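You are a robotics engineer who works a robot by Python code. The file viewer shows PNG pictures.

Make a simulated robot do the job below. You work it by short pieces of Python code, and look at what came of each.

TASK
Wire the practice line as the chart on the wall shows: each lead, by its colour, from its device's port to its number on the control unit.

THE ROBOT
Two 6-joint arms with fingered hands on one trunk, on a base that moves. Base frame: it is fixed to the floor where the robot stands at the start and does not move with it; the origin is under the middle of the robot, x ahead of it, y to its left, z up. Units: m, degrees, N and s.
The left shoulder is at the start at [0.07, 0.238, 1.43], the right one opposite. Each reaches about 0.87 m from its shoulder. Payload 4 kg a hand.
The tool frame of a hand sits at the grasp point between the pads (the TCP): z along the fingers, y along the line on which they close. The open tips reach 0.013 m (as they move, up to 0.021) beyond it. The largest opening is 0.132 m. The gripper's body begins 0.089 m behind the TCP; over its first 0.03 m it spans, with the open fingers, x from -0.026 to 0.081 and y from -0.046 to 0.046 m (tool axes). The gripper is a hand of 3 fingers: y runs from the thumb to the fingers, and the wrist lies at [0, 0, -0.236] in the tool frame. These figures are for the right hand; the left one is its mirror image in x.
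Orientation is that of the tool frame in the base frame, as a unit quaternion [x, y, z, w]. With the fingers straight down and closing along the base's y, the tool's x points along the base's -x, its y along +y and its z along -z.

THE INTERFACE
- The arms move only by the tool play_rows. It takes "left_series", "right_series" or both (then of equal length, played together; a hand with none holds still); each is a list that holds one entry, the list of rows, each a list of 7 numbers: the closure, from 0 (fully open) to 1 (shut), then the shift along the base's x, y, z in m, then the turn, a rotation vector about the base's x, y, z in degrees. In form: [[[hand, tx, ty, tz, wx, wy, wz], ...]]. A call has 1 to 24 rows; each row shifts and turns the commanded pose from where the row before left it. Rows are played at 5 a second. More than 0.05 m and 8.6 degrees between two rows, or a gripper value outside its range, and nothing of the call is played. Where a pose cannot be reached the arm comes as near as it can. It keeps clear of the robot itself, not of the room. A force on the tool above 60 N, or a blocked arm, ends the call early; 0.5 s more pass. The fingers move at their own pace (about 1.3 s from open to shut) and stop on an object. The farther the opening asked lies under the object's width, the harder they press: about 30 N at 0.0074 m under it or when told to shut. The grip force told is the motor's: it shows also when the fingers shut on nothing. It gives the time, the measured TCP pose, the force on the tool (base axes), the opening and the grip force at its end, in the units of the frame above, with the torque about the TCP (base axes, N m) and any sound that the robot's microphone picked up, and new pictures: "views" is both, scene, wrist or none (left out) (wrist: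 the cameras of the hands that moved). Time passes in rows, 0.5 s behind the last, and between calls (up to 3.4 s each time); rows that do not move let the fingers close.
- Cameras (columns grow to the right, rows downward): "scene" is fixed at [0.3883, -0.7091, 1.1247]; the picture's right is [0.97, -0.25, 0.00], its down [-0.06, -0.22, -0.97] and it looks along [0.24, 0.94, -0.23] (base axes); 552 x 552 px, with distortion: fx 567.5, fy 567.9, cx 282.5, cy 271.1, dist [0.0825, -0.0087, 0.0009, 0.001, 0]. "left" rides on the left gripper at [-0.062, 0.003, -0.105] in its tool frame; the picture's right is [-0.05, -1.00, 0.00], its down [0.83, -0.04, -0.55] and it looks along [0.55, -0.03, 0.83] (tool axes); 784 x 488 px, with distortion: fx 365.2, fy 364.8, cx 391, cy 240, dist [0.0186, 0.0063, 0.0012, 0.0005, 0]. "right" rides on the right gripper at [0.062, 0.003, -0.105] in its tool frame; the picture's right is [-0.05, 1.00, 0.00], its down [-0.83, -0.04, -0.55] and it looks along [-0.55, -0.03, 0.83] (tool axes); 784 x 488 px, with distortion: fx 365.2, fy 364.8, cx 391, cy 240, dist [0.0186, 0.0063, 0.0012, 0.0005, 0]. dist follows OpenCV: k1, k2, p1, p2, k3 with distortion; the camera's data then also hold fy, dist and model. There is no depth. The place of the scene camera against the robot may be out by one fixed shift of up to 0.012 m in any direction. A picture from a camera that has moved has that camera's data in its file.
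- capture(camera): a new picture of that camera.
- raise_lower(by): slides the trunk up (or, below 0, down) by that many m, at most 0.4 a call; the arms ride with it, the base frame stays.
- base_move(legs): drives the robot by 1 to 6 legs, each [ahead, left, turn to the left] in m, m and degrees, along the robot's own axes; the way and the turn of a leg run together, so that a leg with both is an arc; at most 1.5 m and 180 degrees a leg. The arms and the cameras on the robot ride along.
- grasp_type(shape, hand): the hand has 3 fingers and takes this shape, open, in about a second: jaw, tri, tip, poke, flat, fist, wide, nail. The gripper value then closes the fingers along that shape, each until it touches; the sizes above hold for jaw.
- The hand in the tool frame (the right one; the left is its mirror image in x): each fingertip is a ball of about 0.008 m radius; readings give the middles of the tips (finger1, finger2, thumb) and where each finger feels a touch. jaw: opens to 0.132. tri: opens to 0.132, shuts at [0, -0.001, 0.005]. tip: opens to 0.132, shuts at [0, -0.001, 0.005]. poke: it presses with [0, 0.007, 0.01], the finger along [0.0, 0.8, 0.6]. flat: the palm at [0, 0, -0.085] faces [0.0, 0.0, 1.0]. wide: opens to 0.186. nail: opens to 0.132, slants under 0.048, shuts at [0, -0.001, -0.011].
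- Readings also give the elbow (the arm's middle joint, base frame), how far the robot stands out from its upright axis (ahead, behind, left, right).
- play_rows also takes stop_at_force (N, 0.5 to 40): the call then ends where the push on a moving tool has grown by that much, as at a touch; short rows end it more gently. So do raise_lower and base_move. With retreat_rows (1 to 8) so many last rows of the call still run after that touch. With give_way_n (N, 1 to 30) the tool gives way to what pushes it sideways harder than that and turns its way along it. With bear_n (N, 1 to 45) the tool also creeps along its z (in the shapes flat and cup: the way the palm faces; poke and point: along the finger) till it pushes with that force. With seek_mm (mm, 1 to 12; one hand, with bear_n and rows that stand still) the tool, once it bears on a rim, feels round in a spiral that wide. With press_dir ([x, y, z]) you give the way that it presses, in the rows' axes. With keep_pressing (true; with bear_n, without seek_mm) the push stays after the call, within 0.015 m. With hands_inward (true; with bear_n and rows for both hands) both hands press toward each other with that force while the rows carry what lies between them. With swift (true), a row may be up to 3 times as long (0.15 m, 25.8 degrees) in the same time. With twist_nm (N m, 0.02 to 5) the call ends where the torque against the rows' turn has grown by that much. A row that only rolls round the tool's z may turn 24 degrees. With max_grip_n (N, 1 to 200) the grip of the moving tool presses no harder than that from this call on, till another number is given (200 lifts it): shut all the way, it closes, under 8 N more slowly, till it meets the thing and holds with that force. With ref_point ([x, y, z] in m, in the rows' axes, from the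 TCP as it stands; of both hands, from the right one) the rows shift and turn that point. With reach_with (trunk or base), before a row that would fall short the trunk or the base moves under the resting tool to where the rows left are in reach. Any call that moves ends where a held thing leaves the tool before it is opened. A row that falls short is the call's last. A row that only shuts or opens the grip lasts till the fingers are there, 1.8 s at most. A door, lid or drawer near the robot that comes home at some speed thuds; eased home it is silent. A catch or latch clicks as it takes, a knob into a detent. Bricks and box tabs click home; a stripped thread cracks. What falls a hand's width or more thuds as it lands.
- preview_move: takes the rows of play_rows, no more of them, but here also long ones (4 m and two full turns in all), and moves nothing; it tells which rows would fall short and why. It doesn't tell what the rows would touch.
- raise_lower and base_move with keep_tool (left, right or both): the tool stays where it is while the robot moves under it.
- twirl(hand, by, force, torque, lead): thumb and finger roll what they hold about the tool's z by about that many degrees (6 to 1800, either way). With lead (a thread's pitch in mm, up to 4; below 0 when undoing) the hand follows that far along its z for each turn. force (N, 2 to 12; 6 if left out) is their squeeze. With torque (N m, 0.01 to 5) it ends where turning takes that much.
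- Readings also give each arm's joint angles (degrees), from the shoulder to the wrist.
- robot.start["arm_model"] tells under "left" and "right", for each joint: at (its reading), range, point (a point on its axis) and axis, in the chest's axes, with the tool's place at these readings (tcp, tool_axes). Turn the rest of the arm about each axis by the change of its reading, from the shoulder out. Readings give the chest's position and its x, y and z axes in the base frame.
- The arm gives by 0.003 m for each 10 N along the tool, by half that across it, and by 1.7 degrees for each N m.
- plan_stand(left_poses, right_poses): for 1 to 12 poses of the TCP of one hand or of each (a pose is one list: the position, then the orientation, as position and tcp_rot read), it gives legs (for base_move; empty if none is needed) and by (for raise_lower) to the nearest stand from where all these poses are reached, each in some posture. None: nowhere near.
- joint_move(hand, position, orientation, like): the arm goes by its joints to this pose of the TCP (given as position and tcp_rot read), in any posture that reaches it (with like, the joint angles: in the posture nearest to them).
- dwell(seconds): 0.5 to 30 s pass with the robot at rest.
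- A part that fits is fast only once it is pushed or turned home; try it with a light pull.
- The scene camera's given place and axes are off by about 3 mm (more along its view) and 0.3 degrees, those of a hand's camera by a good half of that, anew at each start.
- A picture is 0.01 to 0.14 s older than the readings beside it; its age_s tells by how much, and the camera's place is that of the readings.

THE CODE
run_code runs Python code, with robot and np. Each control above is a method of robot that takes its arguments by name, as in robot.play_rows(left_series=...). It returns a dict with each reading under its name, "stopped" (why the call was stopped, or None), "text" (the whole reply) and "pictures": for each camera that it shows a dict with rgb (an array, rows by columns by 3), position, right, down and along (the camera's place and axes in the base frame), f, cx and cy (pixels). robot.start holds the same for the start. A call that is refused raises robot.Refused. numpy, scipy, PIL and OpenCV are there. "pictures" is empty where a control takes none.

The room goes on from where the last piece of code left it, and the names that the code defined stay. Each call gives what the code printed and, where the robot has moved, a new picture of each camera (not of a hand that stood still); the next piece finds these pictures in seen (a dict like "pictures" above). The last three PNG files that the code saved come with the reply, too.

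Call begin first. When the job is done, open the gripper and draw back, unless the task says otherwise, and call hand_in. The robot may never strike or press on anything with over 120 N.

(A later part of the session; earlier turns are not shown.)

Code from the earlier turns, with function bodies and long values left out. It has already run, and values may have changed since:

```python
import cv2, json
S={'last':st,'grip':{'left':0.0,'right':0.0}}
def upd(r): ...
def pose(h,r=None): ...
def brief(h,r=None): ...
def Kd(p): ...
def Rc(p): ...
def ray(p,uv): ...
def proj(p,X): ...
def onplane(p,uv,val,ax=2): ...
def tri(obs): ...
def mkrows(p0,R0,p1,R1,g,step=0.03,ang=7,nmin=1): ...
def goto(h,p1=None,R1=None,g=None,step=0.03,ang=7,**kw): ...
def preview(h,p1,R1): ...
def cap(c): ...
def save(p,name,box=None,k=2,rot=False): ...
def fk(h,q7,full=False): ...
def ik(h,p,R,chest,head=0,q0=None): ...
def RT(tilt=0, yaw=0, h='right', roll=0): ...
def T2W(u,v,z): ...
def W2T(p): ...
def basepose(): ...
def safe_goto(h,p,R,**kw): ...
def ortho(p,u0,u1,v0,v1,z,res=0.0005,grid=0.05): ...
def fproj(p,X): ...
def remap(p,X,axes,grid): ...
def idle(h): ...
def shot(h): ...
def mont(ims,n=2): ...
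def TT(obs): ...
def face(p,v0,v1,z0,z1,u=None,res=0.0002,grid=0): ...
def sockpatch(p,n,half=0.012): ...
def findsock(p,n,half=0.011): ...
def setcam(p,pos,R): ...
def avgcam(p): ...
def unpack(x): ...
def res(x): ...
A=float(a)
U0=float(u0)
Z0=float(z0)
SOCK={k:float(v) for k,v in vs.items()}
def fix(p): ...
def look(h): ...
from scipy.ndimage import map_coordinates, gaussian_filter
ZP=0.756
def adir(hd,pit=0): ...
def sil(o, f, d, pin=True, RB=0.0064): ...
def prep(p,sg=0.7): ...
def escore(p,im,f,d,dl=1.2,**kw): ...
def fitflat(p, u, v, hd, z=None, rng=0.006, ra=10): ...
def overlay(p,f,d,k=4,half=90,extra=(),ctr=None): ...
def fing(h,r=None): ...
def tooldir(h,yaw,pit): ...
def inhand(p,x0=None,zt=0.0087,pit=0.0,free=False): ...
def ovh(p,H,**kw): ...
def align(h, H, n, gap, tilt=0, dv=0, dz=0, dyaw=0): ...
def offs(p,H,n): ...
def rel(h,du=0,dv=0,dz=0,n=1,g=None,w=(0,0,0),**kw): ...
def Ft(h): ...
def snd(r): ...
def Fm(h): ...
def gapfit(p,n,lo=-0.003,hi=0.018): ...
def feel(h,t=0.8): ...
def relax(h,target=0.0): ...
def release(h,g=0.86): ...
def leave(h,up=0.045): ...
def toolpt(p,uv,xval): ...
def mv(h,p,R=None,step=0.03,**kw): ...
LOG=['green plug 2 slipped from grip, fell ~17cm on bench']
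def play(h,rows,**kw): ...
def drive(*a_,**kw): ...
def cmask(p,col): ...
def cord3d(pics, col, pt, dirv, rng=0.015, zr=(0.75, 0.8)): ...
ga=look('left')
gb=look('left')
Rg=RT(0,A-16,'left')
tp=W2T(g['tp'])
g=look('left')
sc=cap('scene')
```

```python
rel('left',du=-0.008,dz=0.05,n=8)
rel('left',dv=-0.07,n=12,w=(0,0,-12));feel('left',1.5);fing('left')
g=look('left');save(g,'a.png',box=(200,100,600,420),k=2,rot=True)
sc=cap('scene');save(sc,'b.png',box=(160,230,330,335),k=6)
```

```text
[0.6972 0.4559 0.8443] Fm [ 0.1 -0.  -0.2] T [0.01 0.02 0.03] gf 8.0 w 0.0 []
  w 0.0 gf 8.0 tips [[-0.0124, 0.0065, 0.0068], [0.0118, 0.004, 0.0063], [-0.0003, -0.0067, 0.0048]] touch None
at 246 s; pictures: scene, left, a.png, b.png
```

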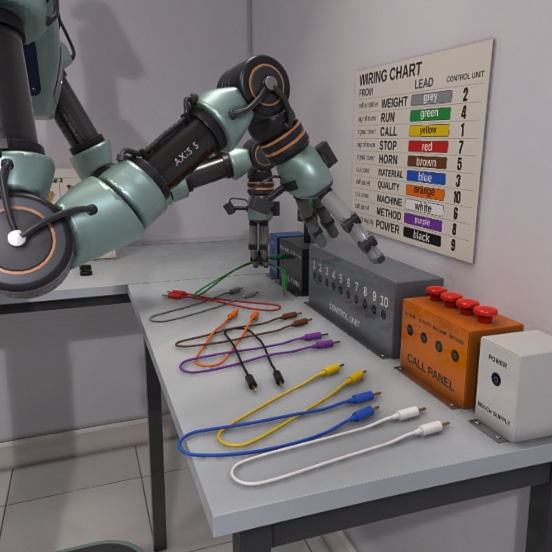

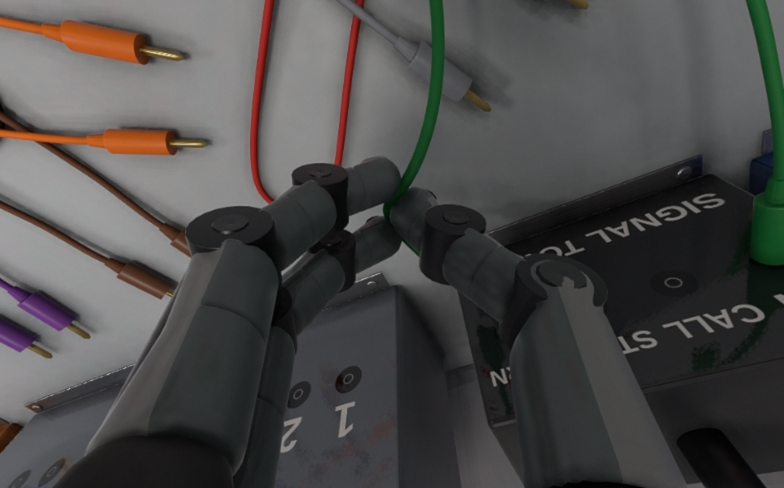

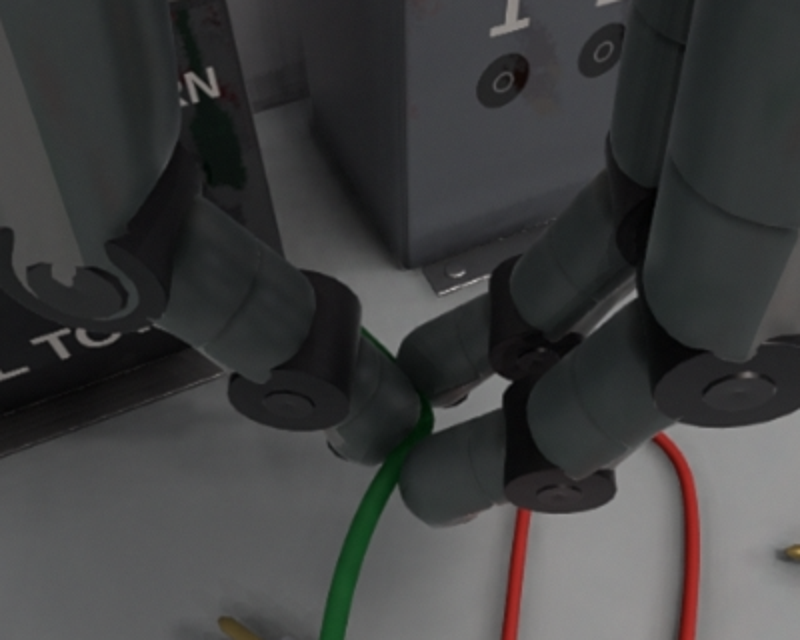

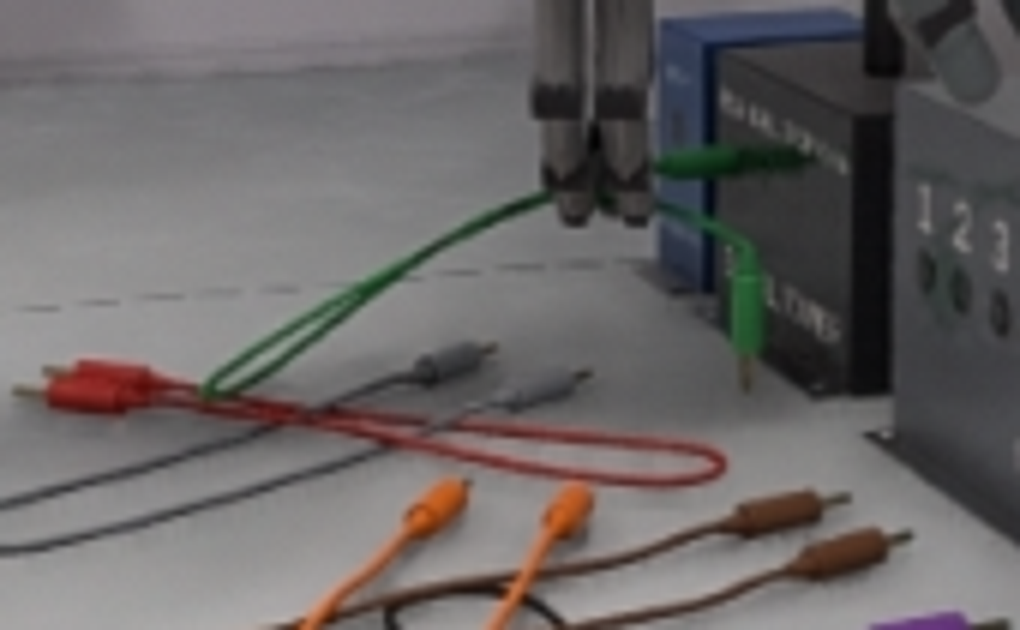

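```python
print(W2T(onplane(sc,(284.2,295.3),T2W(0.755,0.465,0)[1],1)))
rel('left',dz=-0.008,n=2)
rel('left',du=-0.022,dv=0.006,dz=-0.008,n=4)
rel('left',du=-0.02,dv=0.007,dz=-0.018,n=4)
rel('left',du=-0.012,dv=0.004,dz=-0.026,n=4);feel('left')
sc=cap('scene');save(sc,'b.png',box=(160,230,330,335),k=6)
```

```text
[0.7566 0.4648 0.7616]
[0.6434 0.4733 0.7839] Fm [ 0.4 -0.4  0. ] T [0.   0.01 0.03] gf 8.6 w 0.0 []
at 253 s; pictures: scene, left, b.png
```

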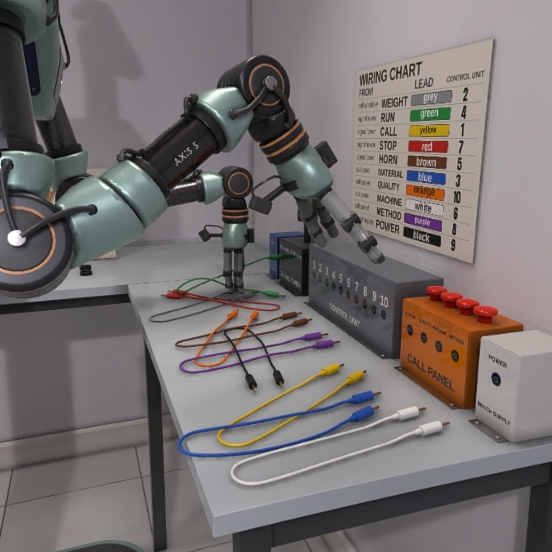

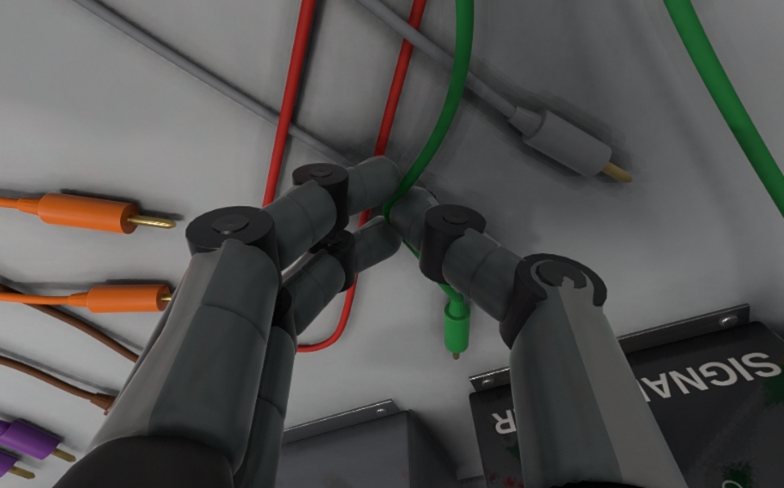

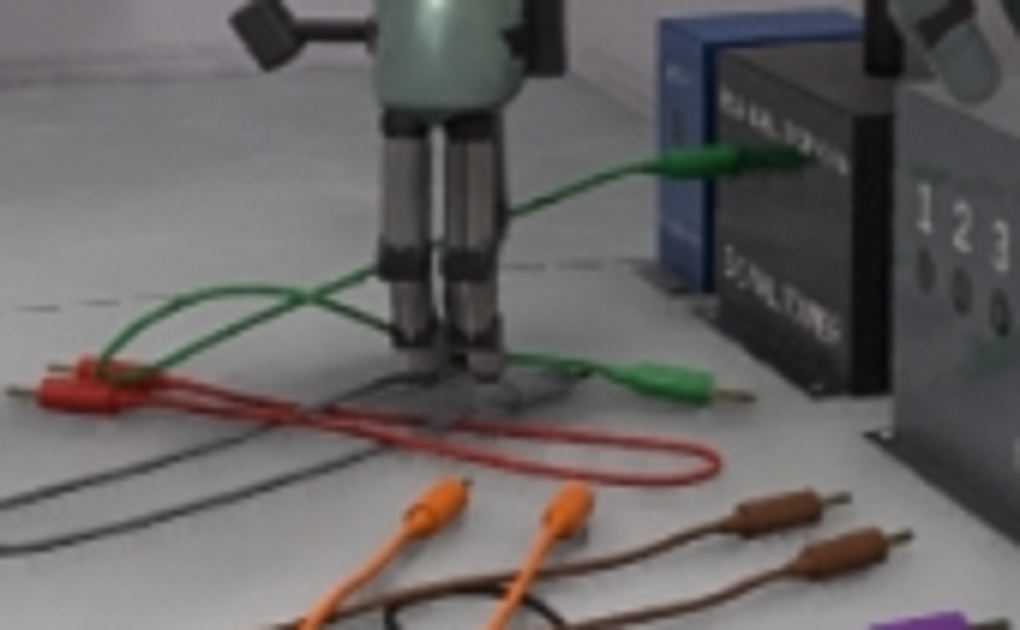

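```python
for gg in (0.95,0.9,0.85): play('left',[[gg,0,0,0,0,0,0]]*2)
rel('left',dz=0.05,n=5)
mv('left',T2W(0.69,0.46,0.83),RT(0,A-20,'left'),g=0.4);feel('left',2)
g=look('left');save(ortho(g,0.62,0.80,0.35,0.58,ZP,res=0.0002,grid=0.02),'a.png',k=1)
```

```text
[0.6883 0.4603 0.8297] Fm [ 0.1 -0.1 -0.1] T [-0.03 -0.01  0.  ] gf 0.1 w 0.0782 []
at 262 s; pictures: scene, left, a.png
```

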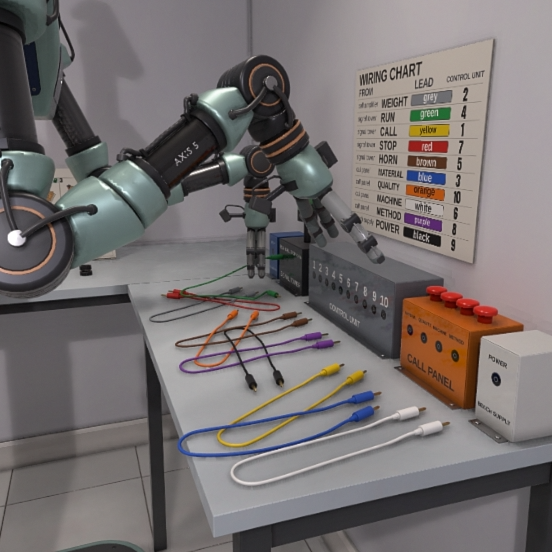

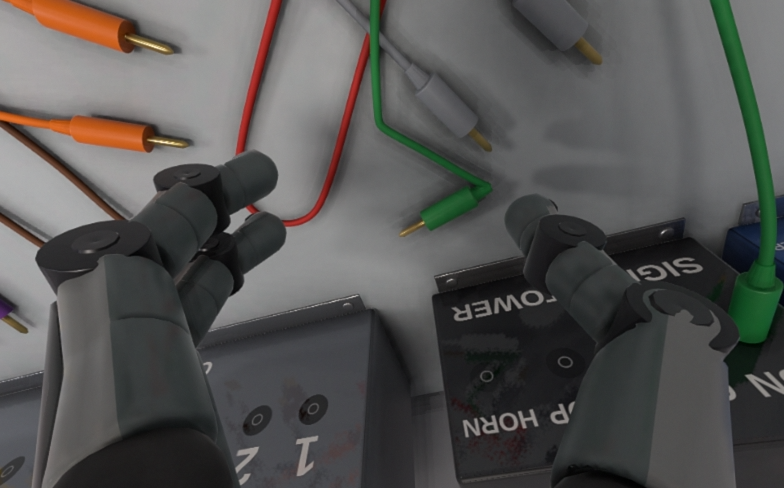

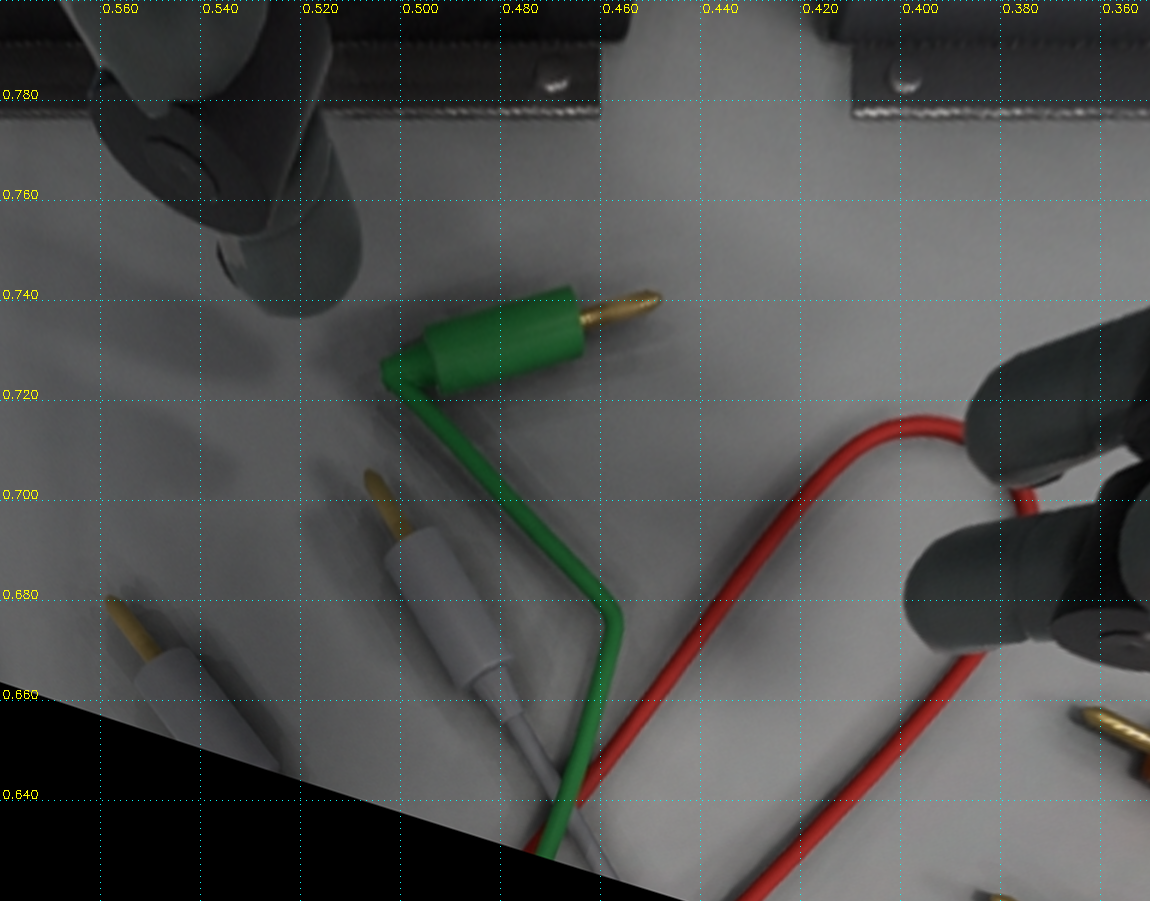

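```python
LOG.append('pinching green cord left a bend in it')
pl=fitflat(g,0.7315,0.4795,-74);print(pl)
d=adir(pl[2]);Rg=RT(0,A+pl[2],'left')
mv('left',T2W(pl[0],pl[1],0.83)+0.011*d,Rg,g=0.83)
mv('left',T2W(pl[0],pl[1],0.788)+0.011*d,Rg,step=0.01,stop_at_force=4);feel('left');brief('left')
g=look('left');pl=fitflat(g,*pl[:3],rng=0.003,ra=5);print(pl,W2T(g['tp']))
d=adir(pl[2]);e=W2T(T2W(pl[0],pl[1],0.788)+0.011*d-g['tp']);print(e)
rel('left',e[0],e[1],0,n=1)
r=rel('left',dz=-0.027,n=12,stop_at_force=3);feel('left');fing('left')
g=look('left');pl=fitflat(g,*pl[:3],rng=0.003,ra=5);print(pl,W2T(g['tp']))
d=adir(pl[2]);save(overlay(g,T2W(pl[0],pl[1],ZP)+0.015*d,d,k=3,half=130),'a.png',k=1)
```

```text
(np.float64(0.731658144768966), np.float64(0.4793087530978803), np.float64(-73.95375844290263), np.float64(0.44177005222413385))
[0.7341 0.4698 0.7881] Fm [-0.2  0.2 -0.1] T [-0.05 -0.02 -0.03] gf 0.1 w 0.0204 []
left t 267.4 p [0.6845 0.5395 0.7881] rpy [-179.9   -0.1  -68.2] F [0.8, 0.1, 0.2] w 0.0204 gf 0.1 J [25.1, 1.0, 0.0, 69.1, 1.0, -94.1, -164.4] stop None
(np.float64(0.7321275761052034), np.float64(0.48036687523065486), np.float64(-73.88211722263753), np.float64(0.40190581063077857)) [0.7342 0.4701 0.7872]
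[ 0.001  -0.0003  0.0008]
touch stop stopped in row 12 
[0.7364 0.4686 0.7637] Fm [-0.5  0.2  0.3] T [ 0.03  0.02 -0.01] gf 0.0 w 0.021 []
  w 0.021 gf 0.0 tips [[-0.0112, 0.0199, 0.0064], [0.0121, 0.0186, 0.0063], [0.0002, -0.0203, 0.0044]] touch None
(np.float64(0.732462327687669), np.float64(0.47886589681676234), np.float64(-73.85304302887317), np.float64(0.4069837389134727)) [0.7361 0.4679 0.7637]
at 272 s; pictures: scene, left, a.png
```

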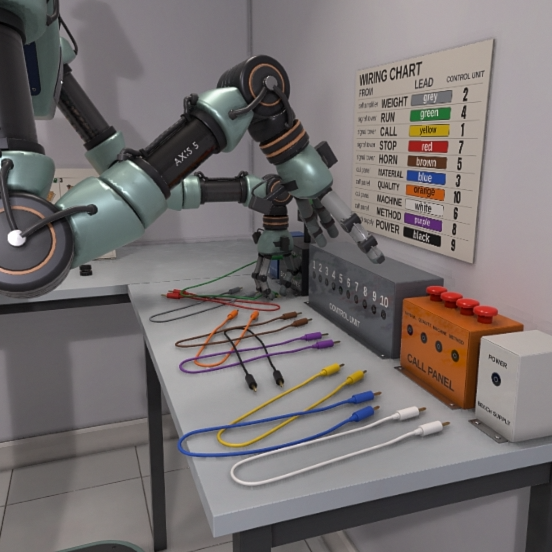

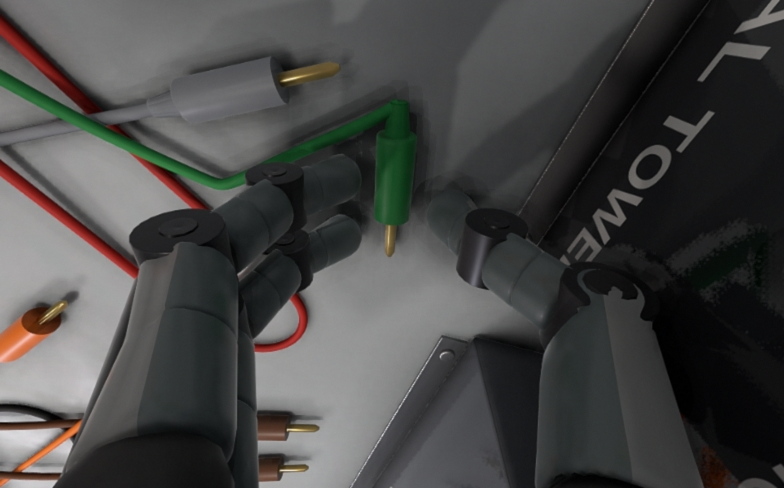

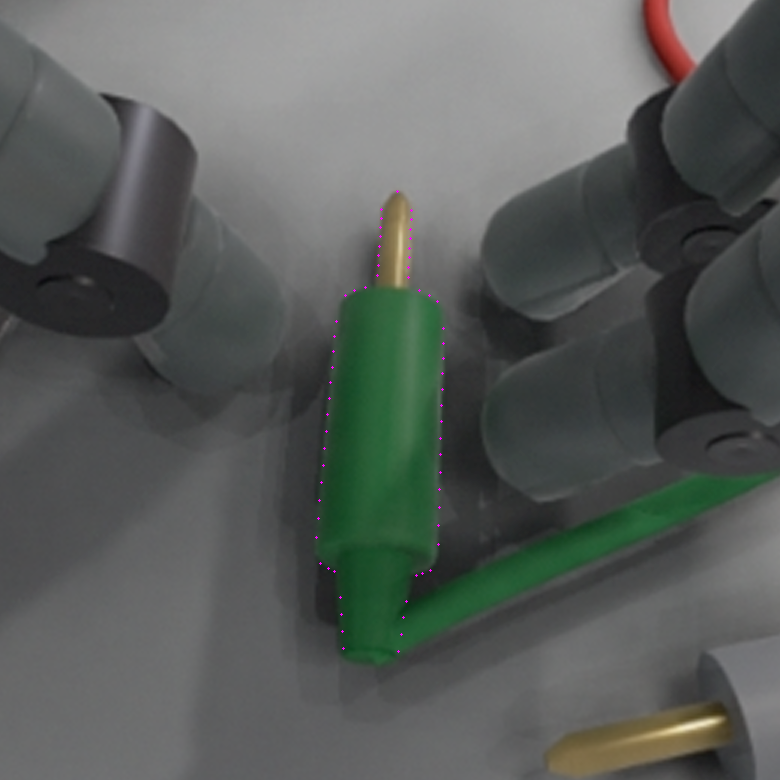

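```python
dd=W2T(d)
rel('left',-0.012*dd[0],-0.012*dd[1],0.0003,n=6);feel('left');fing('left')
g=look('left');H=inhand(g,[12,0,0],zt=0.008);print(H['x'],H['sc']);save(ovh(g,H,k=3,half=130),'a.png',k=1)
```

```text
[0.7313 0.4802 0.763 ] Fm [ 0.4 -0.6  1.9] T [ 0.01 -0.02 -0.03] gf 0.0 w 0.0244 []
  w 0.0244 gf 0.0 tips [[-0.012, 0.0188, 0.0052], [0.0124, 0.0183, 0.0052], [0.0002, -0.0203, 0.0044]] touch [None, None, [-0.0006, -0.0232, 0.0134]]
[ 7.1583 -0.5322  0.0432] 0.4115752218659296
at 274 s; pictures: scene, left, a.png
```

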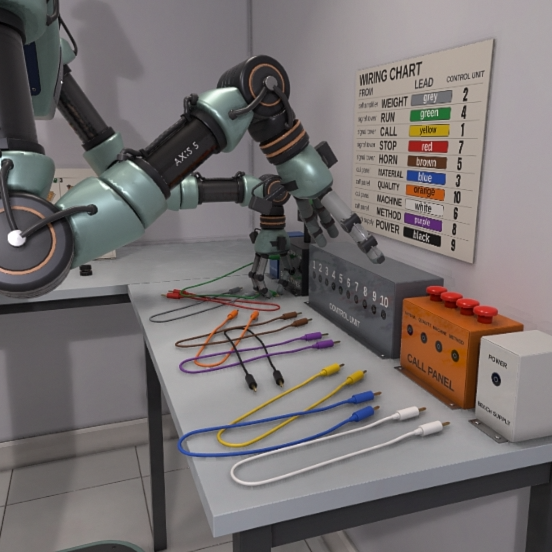

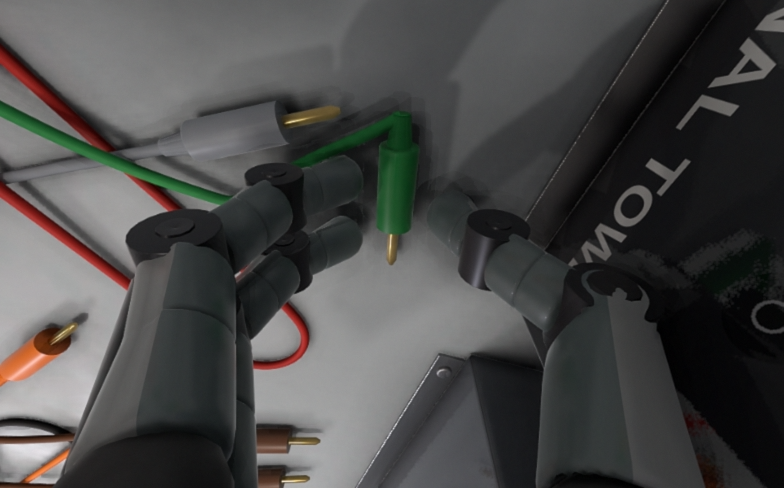

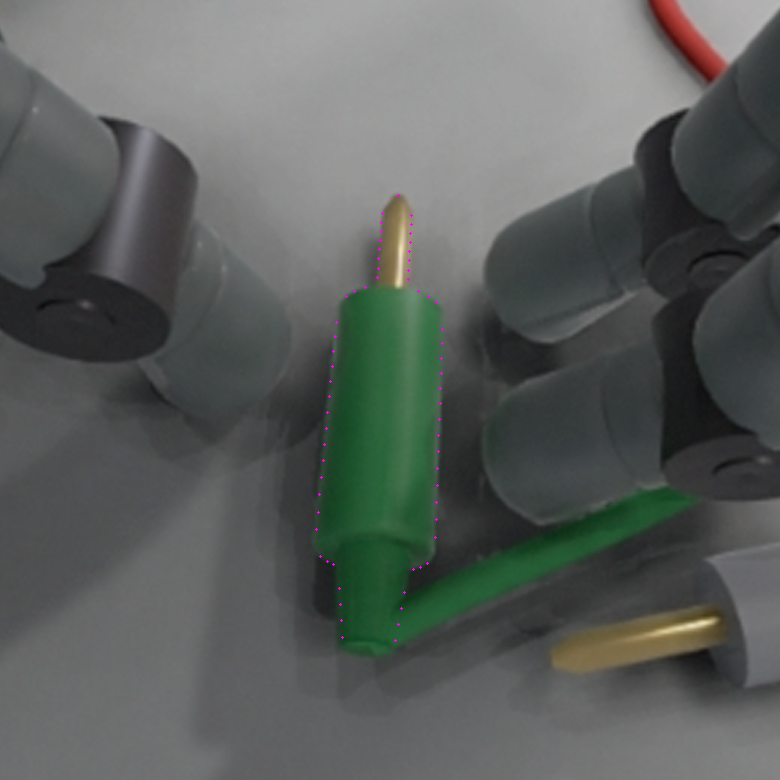

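```python
rel('left',dz=0.0012,n=1)
play('left',[[1,0,0,0,0,0,0]]*2,max_grip_n=4);feel('left');fing('left')
tp=W2T(pose('left')[0])
rel('left',0.748-tp[0],0.484-tp[1],0.001,n=12,w=(0,0,60));feel('left');fing('left')
play('left',[[0.82,0,0,0,0,0,0]]*2);feel('left',1.5)
g=look('left');H=inhand(g,[7,0,-5],zt=0.009);print(H['x'],H['sc']);save(ovh(g,H,k=3,half=130),'a.png',k=1)
```

```text
[0.7331 0.4805 0.7654] Fm [-0.   0.3  0.5] T [-0.01  0.02  0.03] gf 3.8 w 0.004 []
  w 0.004 gf 3.8 tips [[-0.0123, 0.0112, 0.0065], [0.0126, 0.0108, 0.0053], [0.0001, -0.0107, 0.0047]] touch [[-0.0111, 0.0065, 0.0076], [0.0114, 0.0055, 0.0086], [-0.0008, -0.0054, 0.0077]]
[0.7462 0.4852 0.7669] Fm [-0.   0.4 -0. ] T [ 0.02 -0.05  0.03] gf 3.9 w 0.004 []
  w 0.004 gf 3.9 tips [[-0.0123, 0.0112, 0.0065], [0.0126, 0.0108, 0.0053], [0.0001, -0.0107, 0.0047]] touch [[-0.0105, 0.0061, 0.0078], [0.0114, 0.0055, 0.009], [-0.0015, -0.0051, 0.007]]
[0.7462 0.4852 0.767 ] Fm [ 0.1 -0.   0.1] T [ 0.02 -0.01  0.  ] gf 0.0 w 0.0239 []
[ 7.9479  1.1398 -2.8768] 0.2387164858194579
at 283 s; pictures: scene, left, a.png
```

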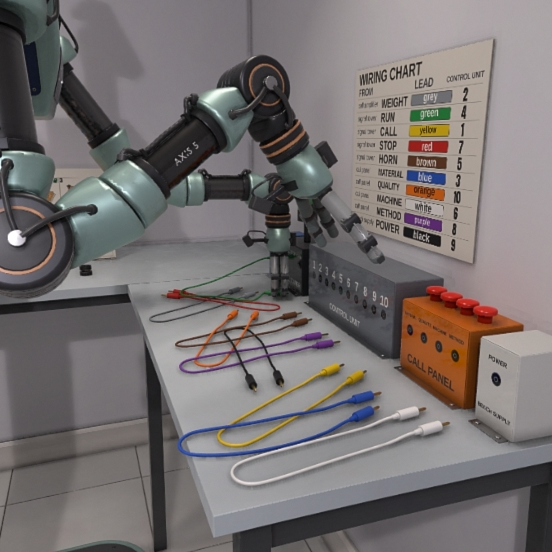

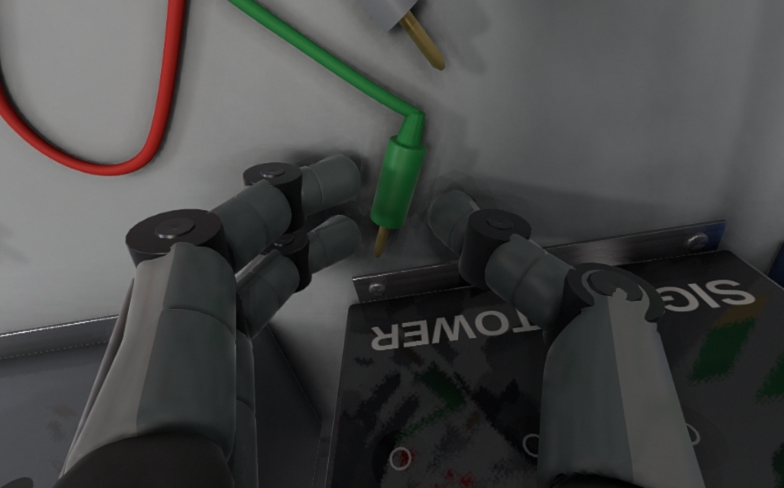

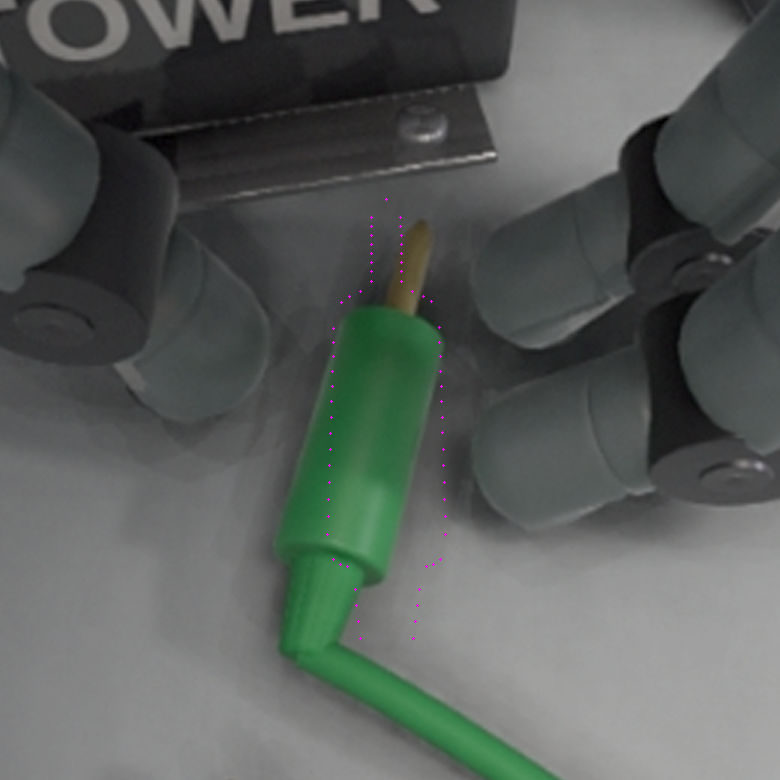

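```python
pl=fitflat(g,0.738,0.489,-26);print(pl)
def toolrel(g,pl):
    d=adir(pl[2]);f=T2W(pl[0],pl[1],ZP)+0.015*d;ft=g['tR'].inv().apply(f-g['tp']);dt=g['tR'].inv().apply(d)
    sx=1 if g['h']=='left' else -1
    return 'front %.1f lat@tcp %.1f z %.1f yaw %.1f'%(sx*ft[0]*1e3,(ft[1]-dt[1]*ft[0]/dt[0])*1e3,ft[2]*1e3,np.degrees(np.arctan2(dt[1],sx*dt[0])))
def center(h,g,pl,back=0.016,dz=0.0,tilt=0):
    d=adir(pl[2]);e=T2W(pl[0],pl[1],0)+(0.015-back)*d-g['tp'];e[2]=dz
    w=(RT(tilt,A+pl[2],h)*g['tR'].inv()).as_rotvec(degrees=True)
    n=max(1,int(np.ceil(np.linalg.norm(e)/0.004)),int(np.ceil(np.linalg.norm(w)/5)))
    return play(h,[[S['grip'][h],*map(float,e/n),*map(float,w/n)]]*n)
center('left',g,pl,dz=0.001)
r=rel('left',dz=-0.008,n=5,stop_at_force=3);feel('left')
g=look('left');pl=fitflat(g,*pl[:3],rng=0.003,ra=5);print(toolrel(g,pl))
rel('left',dz=-0.002,n=1);feel('left');fing('left')
play('left',[[1,0,0,0,0,0,0]]*3,max_grip_n=15);feel('left');fing('left')
rel('left',dz=0.008,n=4);feel('left');fing('left')
g=look('left');H=inhand(g,[16,0,0],zt=0.008);print(H['x'],H['sc']);ims=[ovh(g,H,k=4)]
feel('left',30);fing('left')
g=look('left');H=inhand(g,[16,0,0],zt=0.008);print(H['x'],H['sc']);ims.append(ovh(g,H,k=4));save(np.hstack(ims),'a.png',k=1)
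```

```text
(np.float64(0.7389617293010993), np.float64(0.48740728967011504), np.float64(-24.991515727378932), np.float64(0.4078098489054008))
touch stop stopped in row 5 (
[0.7386 0.4873 0.7646] Fm [ 0.1 -0.3  0.3] T [-0.03 -0.02  0.  ] gf 0.1 w 0.0242 []
front 15.6 lat@tcp 0.0 z 8.0 yaw 0.3
[0.7386 0.4869 0.7644] Fm [-0.5  1.   3.9] T [ 0.03 -0.01  0.03] gf 0.0 w 0.0247 []
  w 0.0247 gf 0.0 tips [[-0.0117, 0.02, 0.0054], [0.0123, 0.02, 0.005], [0.0, -0.0217, 0.0041]] touch [[-0.0107, 0.019, 0.0142], None, [0.0003, -0.0227, 0.0136]]
[0.7396 0.4881 0.7638] Fm [0.6 1.1 3. ] T [ 0.06 -0.02 -0.06] gf 14.5 w 0.0082 []
  w 0.0082 gf 14.5 tips [[-0.0119, 0.0095, 0.0049], [0.0121, 0.0104, 0.0038], [0.0001, -0.0128, 0.0049]] touch [[-0.0109, 0.0045, 0.0062], [0.0117, 0.006, 0.0057], [0.0002, -0.0072, 0.0065]]
[0.7379 0.4888 0.7694] Fm [ 0.4 -0.1 -0. ] T [ 0.01 -0.   -0.02] gf 15.1 w 0.0082 []
  w 0.0082 gf 15.1 tips [[-0.0119, 0.0095, 0.0049], [0.0121, 0.0104, 0.0038], [-0.0005, -0.0115, 0.0035]] touch [[-0.011, 0.0039, 0.0059], [0.0115, 0.0061, 0.0047], [0.0001, -0.0075, 0.0074]]
[15.2441 -0.0586  3.5508] 0.3624873561976933
[0.7379 0.4888 0.7694] Fm [ 0.  -0.1 -0.1] T [0.03 0.01 0.01] gf 15.8 w 0.0082 []
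  w 0.0082 gf 15.8 tips [[-0.0123, 0.009, 0.0042], [0.0121, 0.0104, 0.0038], [0.0003, -0.0124, 0.0028]] touch [[-0.0111, 0.0042, 0.0068], [0.0113, 0.0047, 0.0065], [-0.0001, -0.006, 0.0061]]
[14.7224 -0.0581  3.5603] 0.3445325910957161
at 321 s; pictures: scene, left, a.png
```

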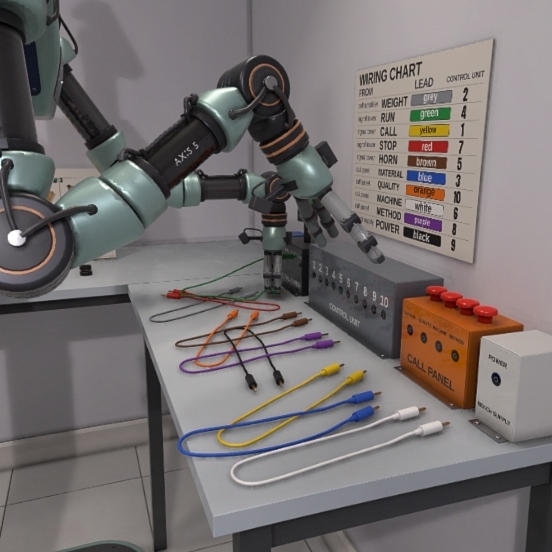

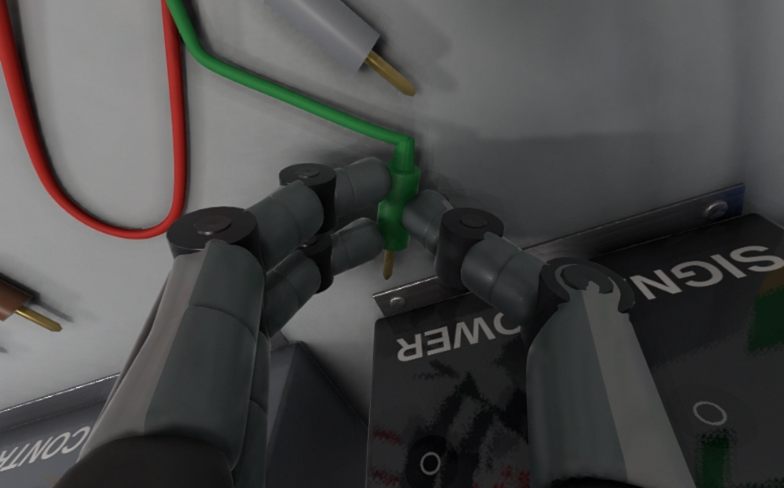

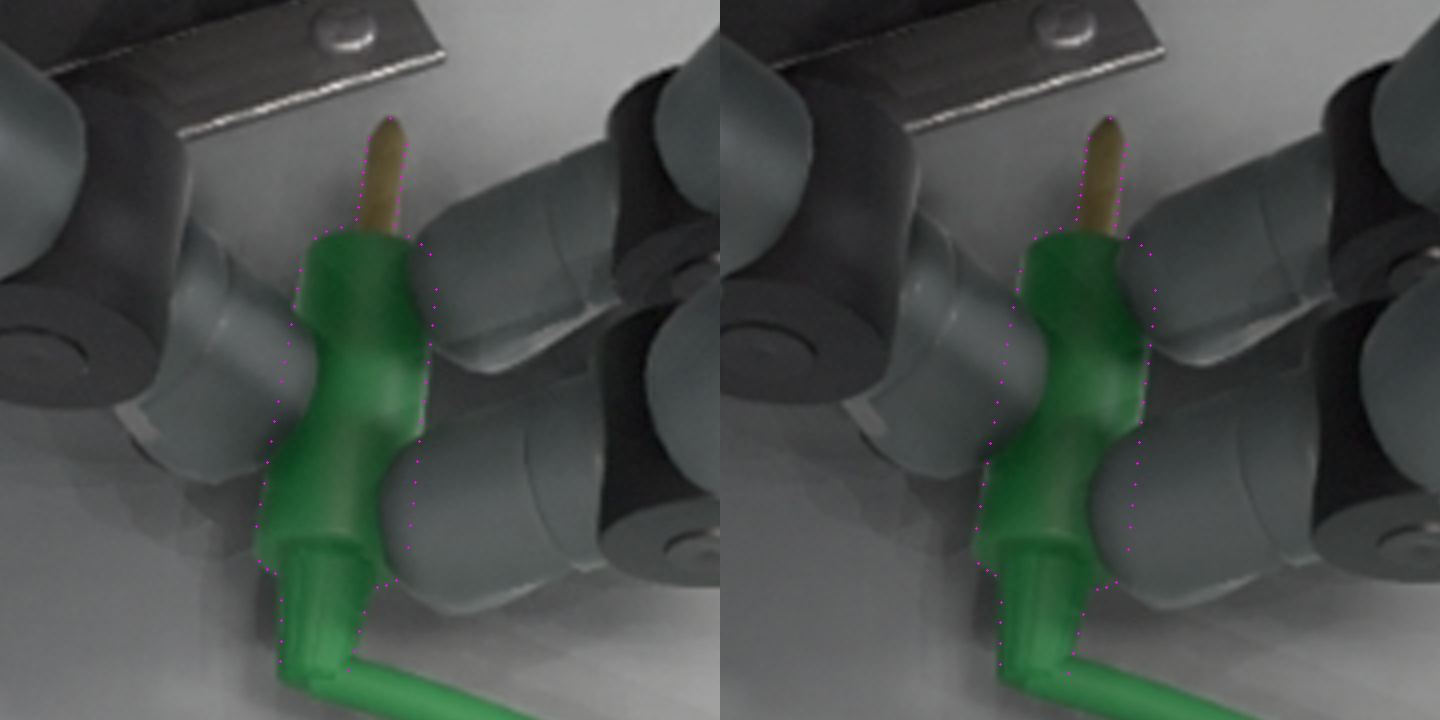

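```python
def held(h,wmin=0.006):
    r=S['last']
    if r[h+'_gripper_width']<wmin or not r.get(h+'_touch'): fing(h);raise RuntimeError('grip doubtful')
mv('left',T2W(0.735,0.48,0.84),step=0.008);held('left')
mv('left',T2W(0.733,0.44,0.85),RT(0,A,'left'),step=0.008,ang=4);held('left')
drive(u=0.178,v=0.09);feel('left');held('left')
g=look('left');H=inhand(g,H['x'],zt=0.008);print(H['x'],H['sc'],inhand(g,H['x'],zt=0.008,free=True)['x'])
p,R=align('left',H,'4',0.008)
mv('left',p,R,step=0.008);feel('left');fing('left')
g=look('left');H=inhand(g,H['x'],zt=0.008);print(H['x']);o=offs(g,H,'4')
save(ovh(g,H,extra=[T2W(U0,SOCK['4'],Z0)]),'a.png',k=1)
```

```text
base (array([0.1745, 0.0914]), 5.5) None chest z 1.3105
[0.7245 0.3073 0.8506] Fm [-0.4  0.2 -0.3] T [-0.02 -0.01  0.01] gf 14.9 w 0.0082 []
[14.696  -0.1642  3.8731] 0.3584990826679893 [16.6985 -0.3358  4.2694 12.5774  3.749 ]
[0.7562 0.2777 0.8258] Fm [0.1 0.3 0.1] T [-0.04  0.02 -0.02] gf 15.2 w 0.0082 []
  w 0.0082 gf 15.2 tips [[-0.0123, 0.009, 0.0042], [0.0121, 0.0104, 0.0038], [0.0003, -0.0124, 0.0028]] touch [[-0.0114, 0.0041, 0.0061], [0.0126, 0.0056, 0.0061], [-0.0003, -0.0056, 0.0059]]
[14.7196 -0.1506  3.9174]
socket-tip mm (u,v,z) [6.64 0.41 2.08] ring [-0.26  0.51  0.74] yaw -0.1 pitch 0.1
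at 331 s; pictures: scene, right, left, a.png
```

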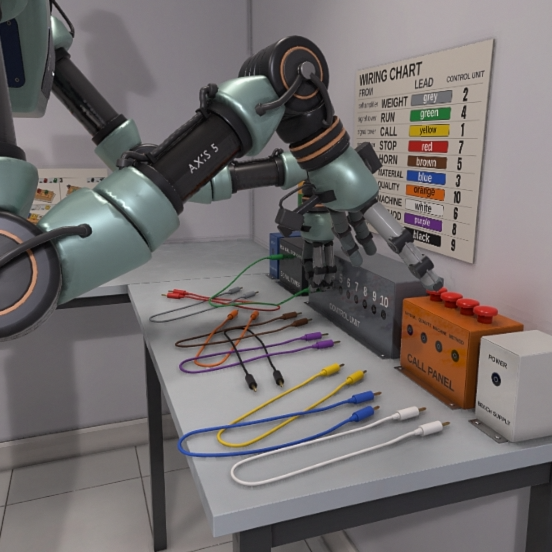

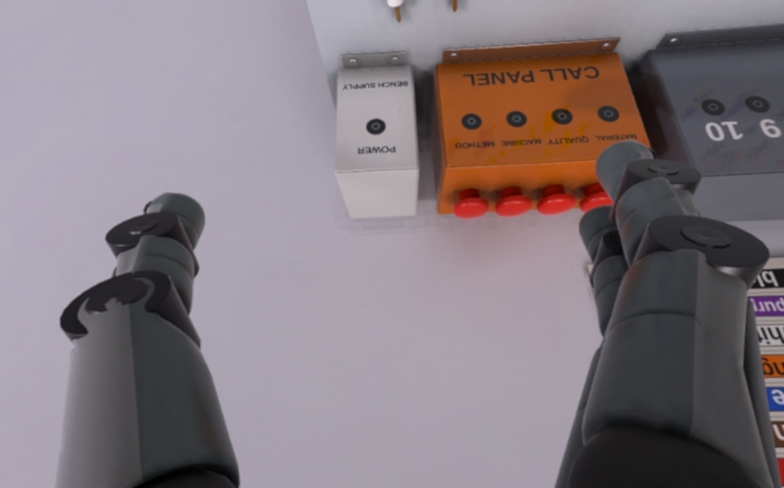

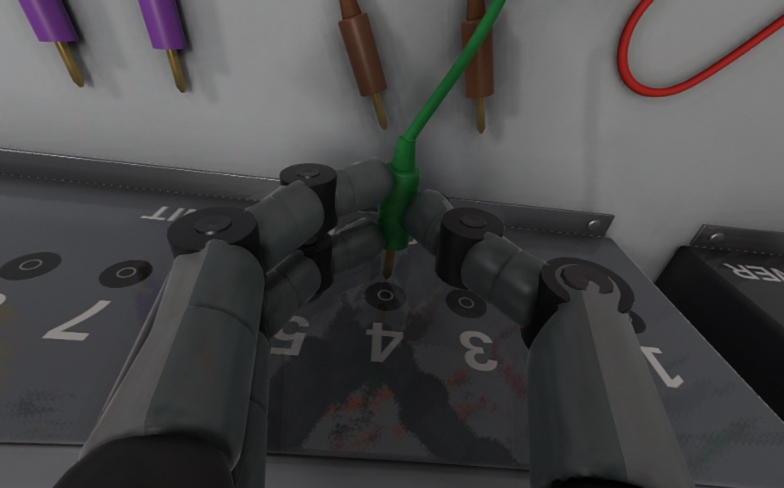

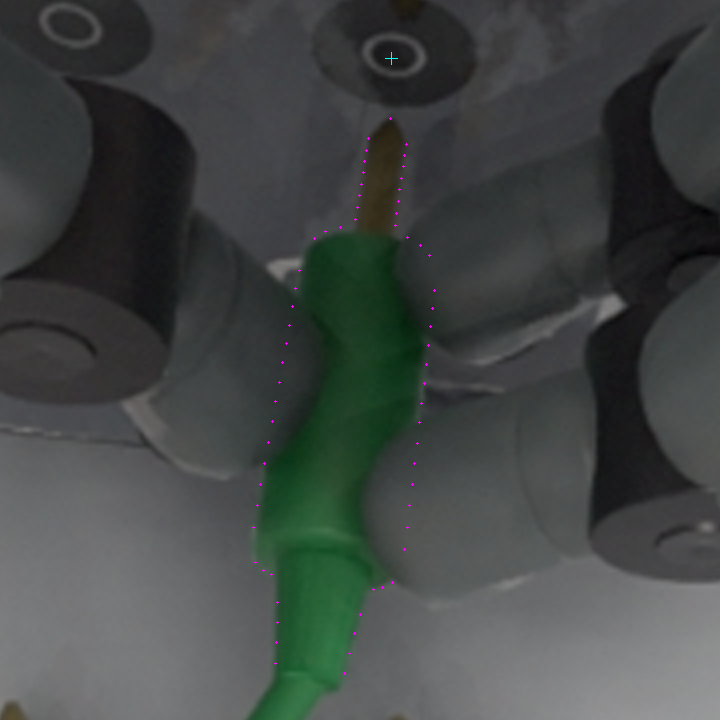

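```python
def servo(h,H,n,tol=0.0006,it=3,zt=0.008,pit=0):
    for i in range(it+1):
        upd(robot.dwell(seconds=0.5));held(h)
        g=look(h);H=inhand(g,H['x'],zt=zt,pit=pit);o=offs(g,H,n)
        if max(abs(o[1]),abs(o[2]))<tol or i==it:break
        rel(h,0,o[1],o[2])
    return g,H,o
def Tq(h): return np.round(W2T(np.array(S['last'][h+'_torque'])),2)
def push(h,dist,fmax,step=0.002):
    snap=False
    for i in range(int(np.ceil(dist/step))):
        r=rel(h,du=step,n=2,stop_at_force=min(fmax,15));snap|=(r.get('heard')=='snap')
        print('  ',W2T(pose(h)[0]),Ft(h),Tq(h))
        if r['stopped'] or Ft(h)[0]<-fmax:break
    return snap
g,H,o=servo('left',H,'4')
rel('left',du=o[0]-0.002,n=3,stop_at_force=4)
push('left',0.016,9)
fing('left');g=look('left');x,sc_,fd_=gapfit(g,'4',0.002,0.02);print(x,sc_);save(overlay(g,*fd_),'a.png',k=1)
```

```text
socket-tip mm (u,v,z) [6.73 0.32 2.13] ring [-0.25  0.49  0.74] yaw -0.0 pitch 0.1
socket-tip mm (u,v,z) [ 7.02  0.5  -0.1 ] ring [-0.13  1.07  0.75] yaw -0.0 pitch 0.2
   [0.7629 0.2781 0.8272] [-0.  -0.4  0.1] [-0.01 -0.02  0.01]
   [0.7649 0.2789 0.8284] [0.2 0.3 0.3] [ 0.01 -0.01  0.01]
   [0.7679 0.2787 0.8272] [-0.3  0.4 -0.9] [0.   0.03 0.05]
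   [0.7686 0.2783 0.8284] [-1.8 -0.3 -0.2] [0.01 0.01 0.  ]
   [0.7695 0.2771 0.828 ] [-4.6  0.4  0.2] [-0.03  0.    0.02]
   [0.7729 0.2786 0.8278] [-3.6  1.2 -0.3] [0.03 0.03 0.  ]
   [0.7734 0.2786 0.8284] [-5.5  0.3  0.7] [-0.01 -0.09 -0.07]
   [0.7737 0.2783 0.8288] [-9.6 -0.8  0.7] [ 0.04 -0.23 -0.22]
  w 0.0083 gf 15.1 tips [[-0.0123, 0.009, 0.0042], [0.0124, 0.0101, 0.0043], [0.0003, -0.0124, 0.0028]] touch [[-0.0113, 0.0042, 0.0054], [0.0122, 0.0044, 0.0061], [0.0004, -0.006, 0.0068]]
[7.4958 0.338  0.3196] 0.3132037024030037
at 340 s; pictures: scene, left, a.png
```

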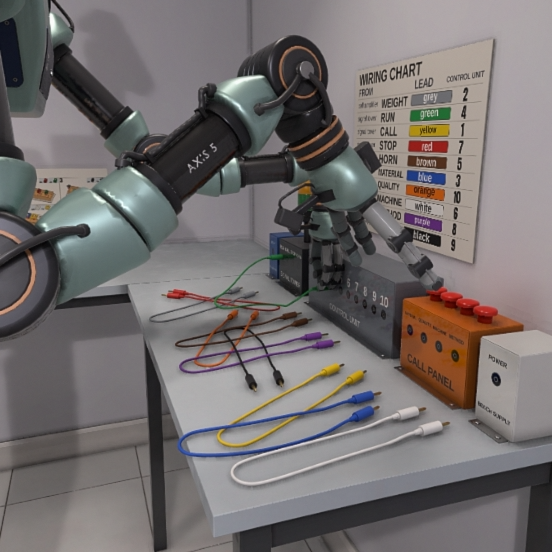

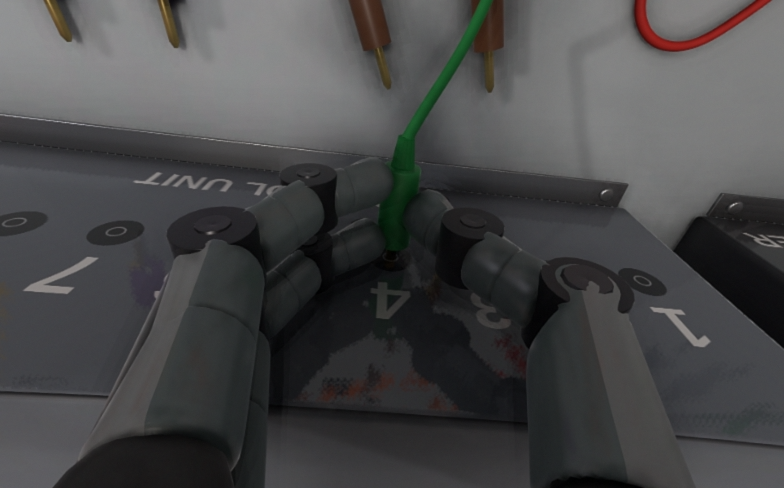

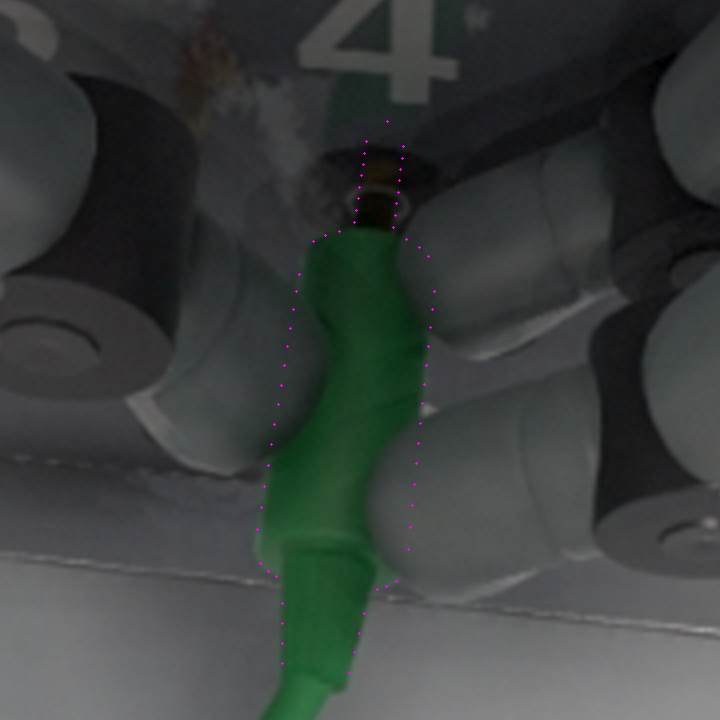

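```python
def seat(h,n,back=0.021,tilt=4,gopen=0.86,grip=15,fmax=15,lo=0.001):
    release(h,gopen);upd(robot.dwell(seconds=0.5))
    g=look(h);x,sc_,fd_=gapfit(g,n,lo,0.016);print('gap',x,round(sc_,2));ims=[overlay(g,*fd_,k=3)]
    if sc_<0.27: save(ims[0],'a.png',k=1);raise RuntimeError('poor fit')
    tgt=T2W(U0-x[0]*1e-3-back,SOCK[n]+x[1]*1e-3,Z0+0.0045)
    e=tgt-g['tp'];w=(RT(tilt,A,h)*g['tR'].inv()).as_rotvec(degrees=True)
    play(h,[[gopen,*map(float,e/3),*map(float,w/3)]]*3);upd(robot.dwell(seconds=0.5))
    g=look(h);x,sc_,fd_=gapfit(g,n,max(lo,x[0]*1e-3-0.003),x[0]*1e-3+0.003)
    e=W2T(T2W(U0-x[0]*1e-3-back,SOCK[n]+x[1]*1e-3,Z0+0.0045)-g['tp']);print('gap',x,'err',e)
    if np.abs(e).max()>0.0009: rel(h,*e)
    play(h,[[1,0,0,0,0,0,0]]*3,max_grip_n=grip);feel(h,0.5);fing(h)
    snap=push(h,x[0]*1e-3+0.009,fmax)
    release(h,gopen);upd(robot.dwell(seconds=0.5))
    g=look(h);x,sc_,fd_=gapfit(g,n,-0.003,0.012);print('final gap',x,round(sc_,2),'snap',snap);ims.append(overlay(g,*fd_,k=3))
    save(np.hstack(ims),'a.png',k=1)
    return snap,x[0]
DONE={'RUN':'green'}
res_=seat('left','4')
```

```text
gap [ 7.3732  0.4991 -0.3742] 0.43
gap [ 7.4155  0.4794 -0.456 ] err [-0.001   0.0005  0.0004]
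[0.7685 0.2804 0.8243] Fm [-0.2 -0.2  0.4] T [ 0.    0.02 -0.05] gf 14.9 w 0.0086 []
  w 0.0086 gf 14.9 tips [[-0.0125, 0.0122, 0.005], [0.0128, 0.0124, 0.0043], [0.0002, -0.0122, 0.0026]] touch [[-0.0092, 0.0064, 0.0059], [0.0111, 0.0071, 0.0076], [-0.001, -0.006, 0.0052]]
   [0.7686 0.2806 0.8243] [-2.6 -0.8 -0.7] [ 0.02  0.01 -0.04]
   [0.7691 0.2809 0.8242] [-5.4 -1.5  1.8] [-0.04  0.   -0.02]
   [0.7687 0.2801 0.8236] [-8.5 -0.7  2.1] [ 0.02  0.06 -0.03]
   [0.7691 0.2801 0.8234] [-12.3  -1.4   4.2] [ 0.02  0.07 -0.04]
   [0.769  0.2791 0.8238] [-17.3  -0.9   5. ] [ 0.01  0.08 -0.01]
final gap [5.3829 0.6566 0.1872] 0.44 snap False
at 354 s; pictures: scene, left, a.png
```

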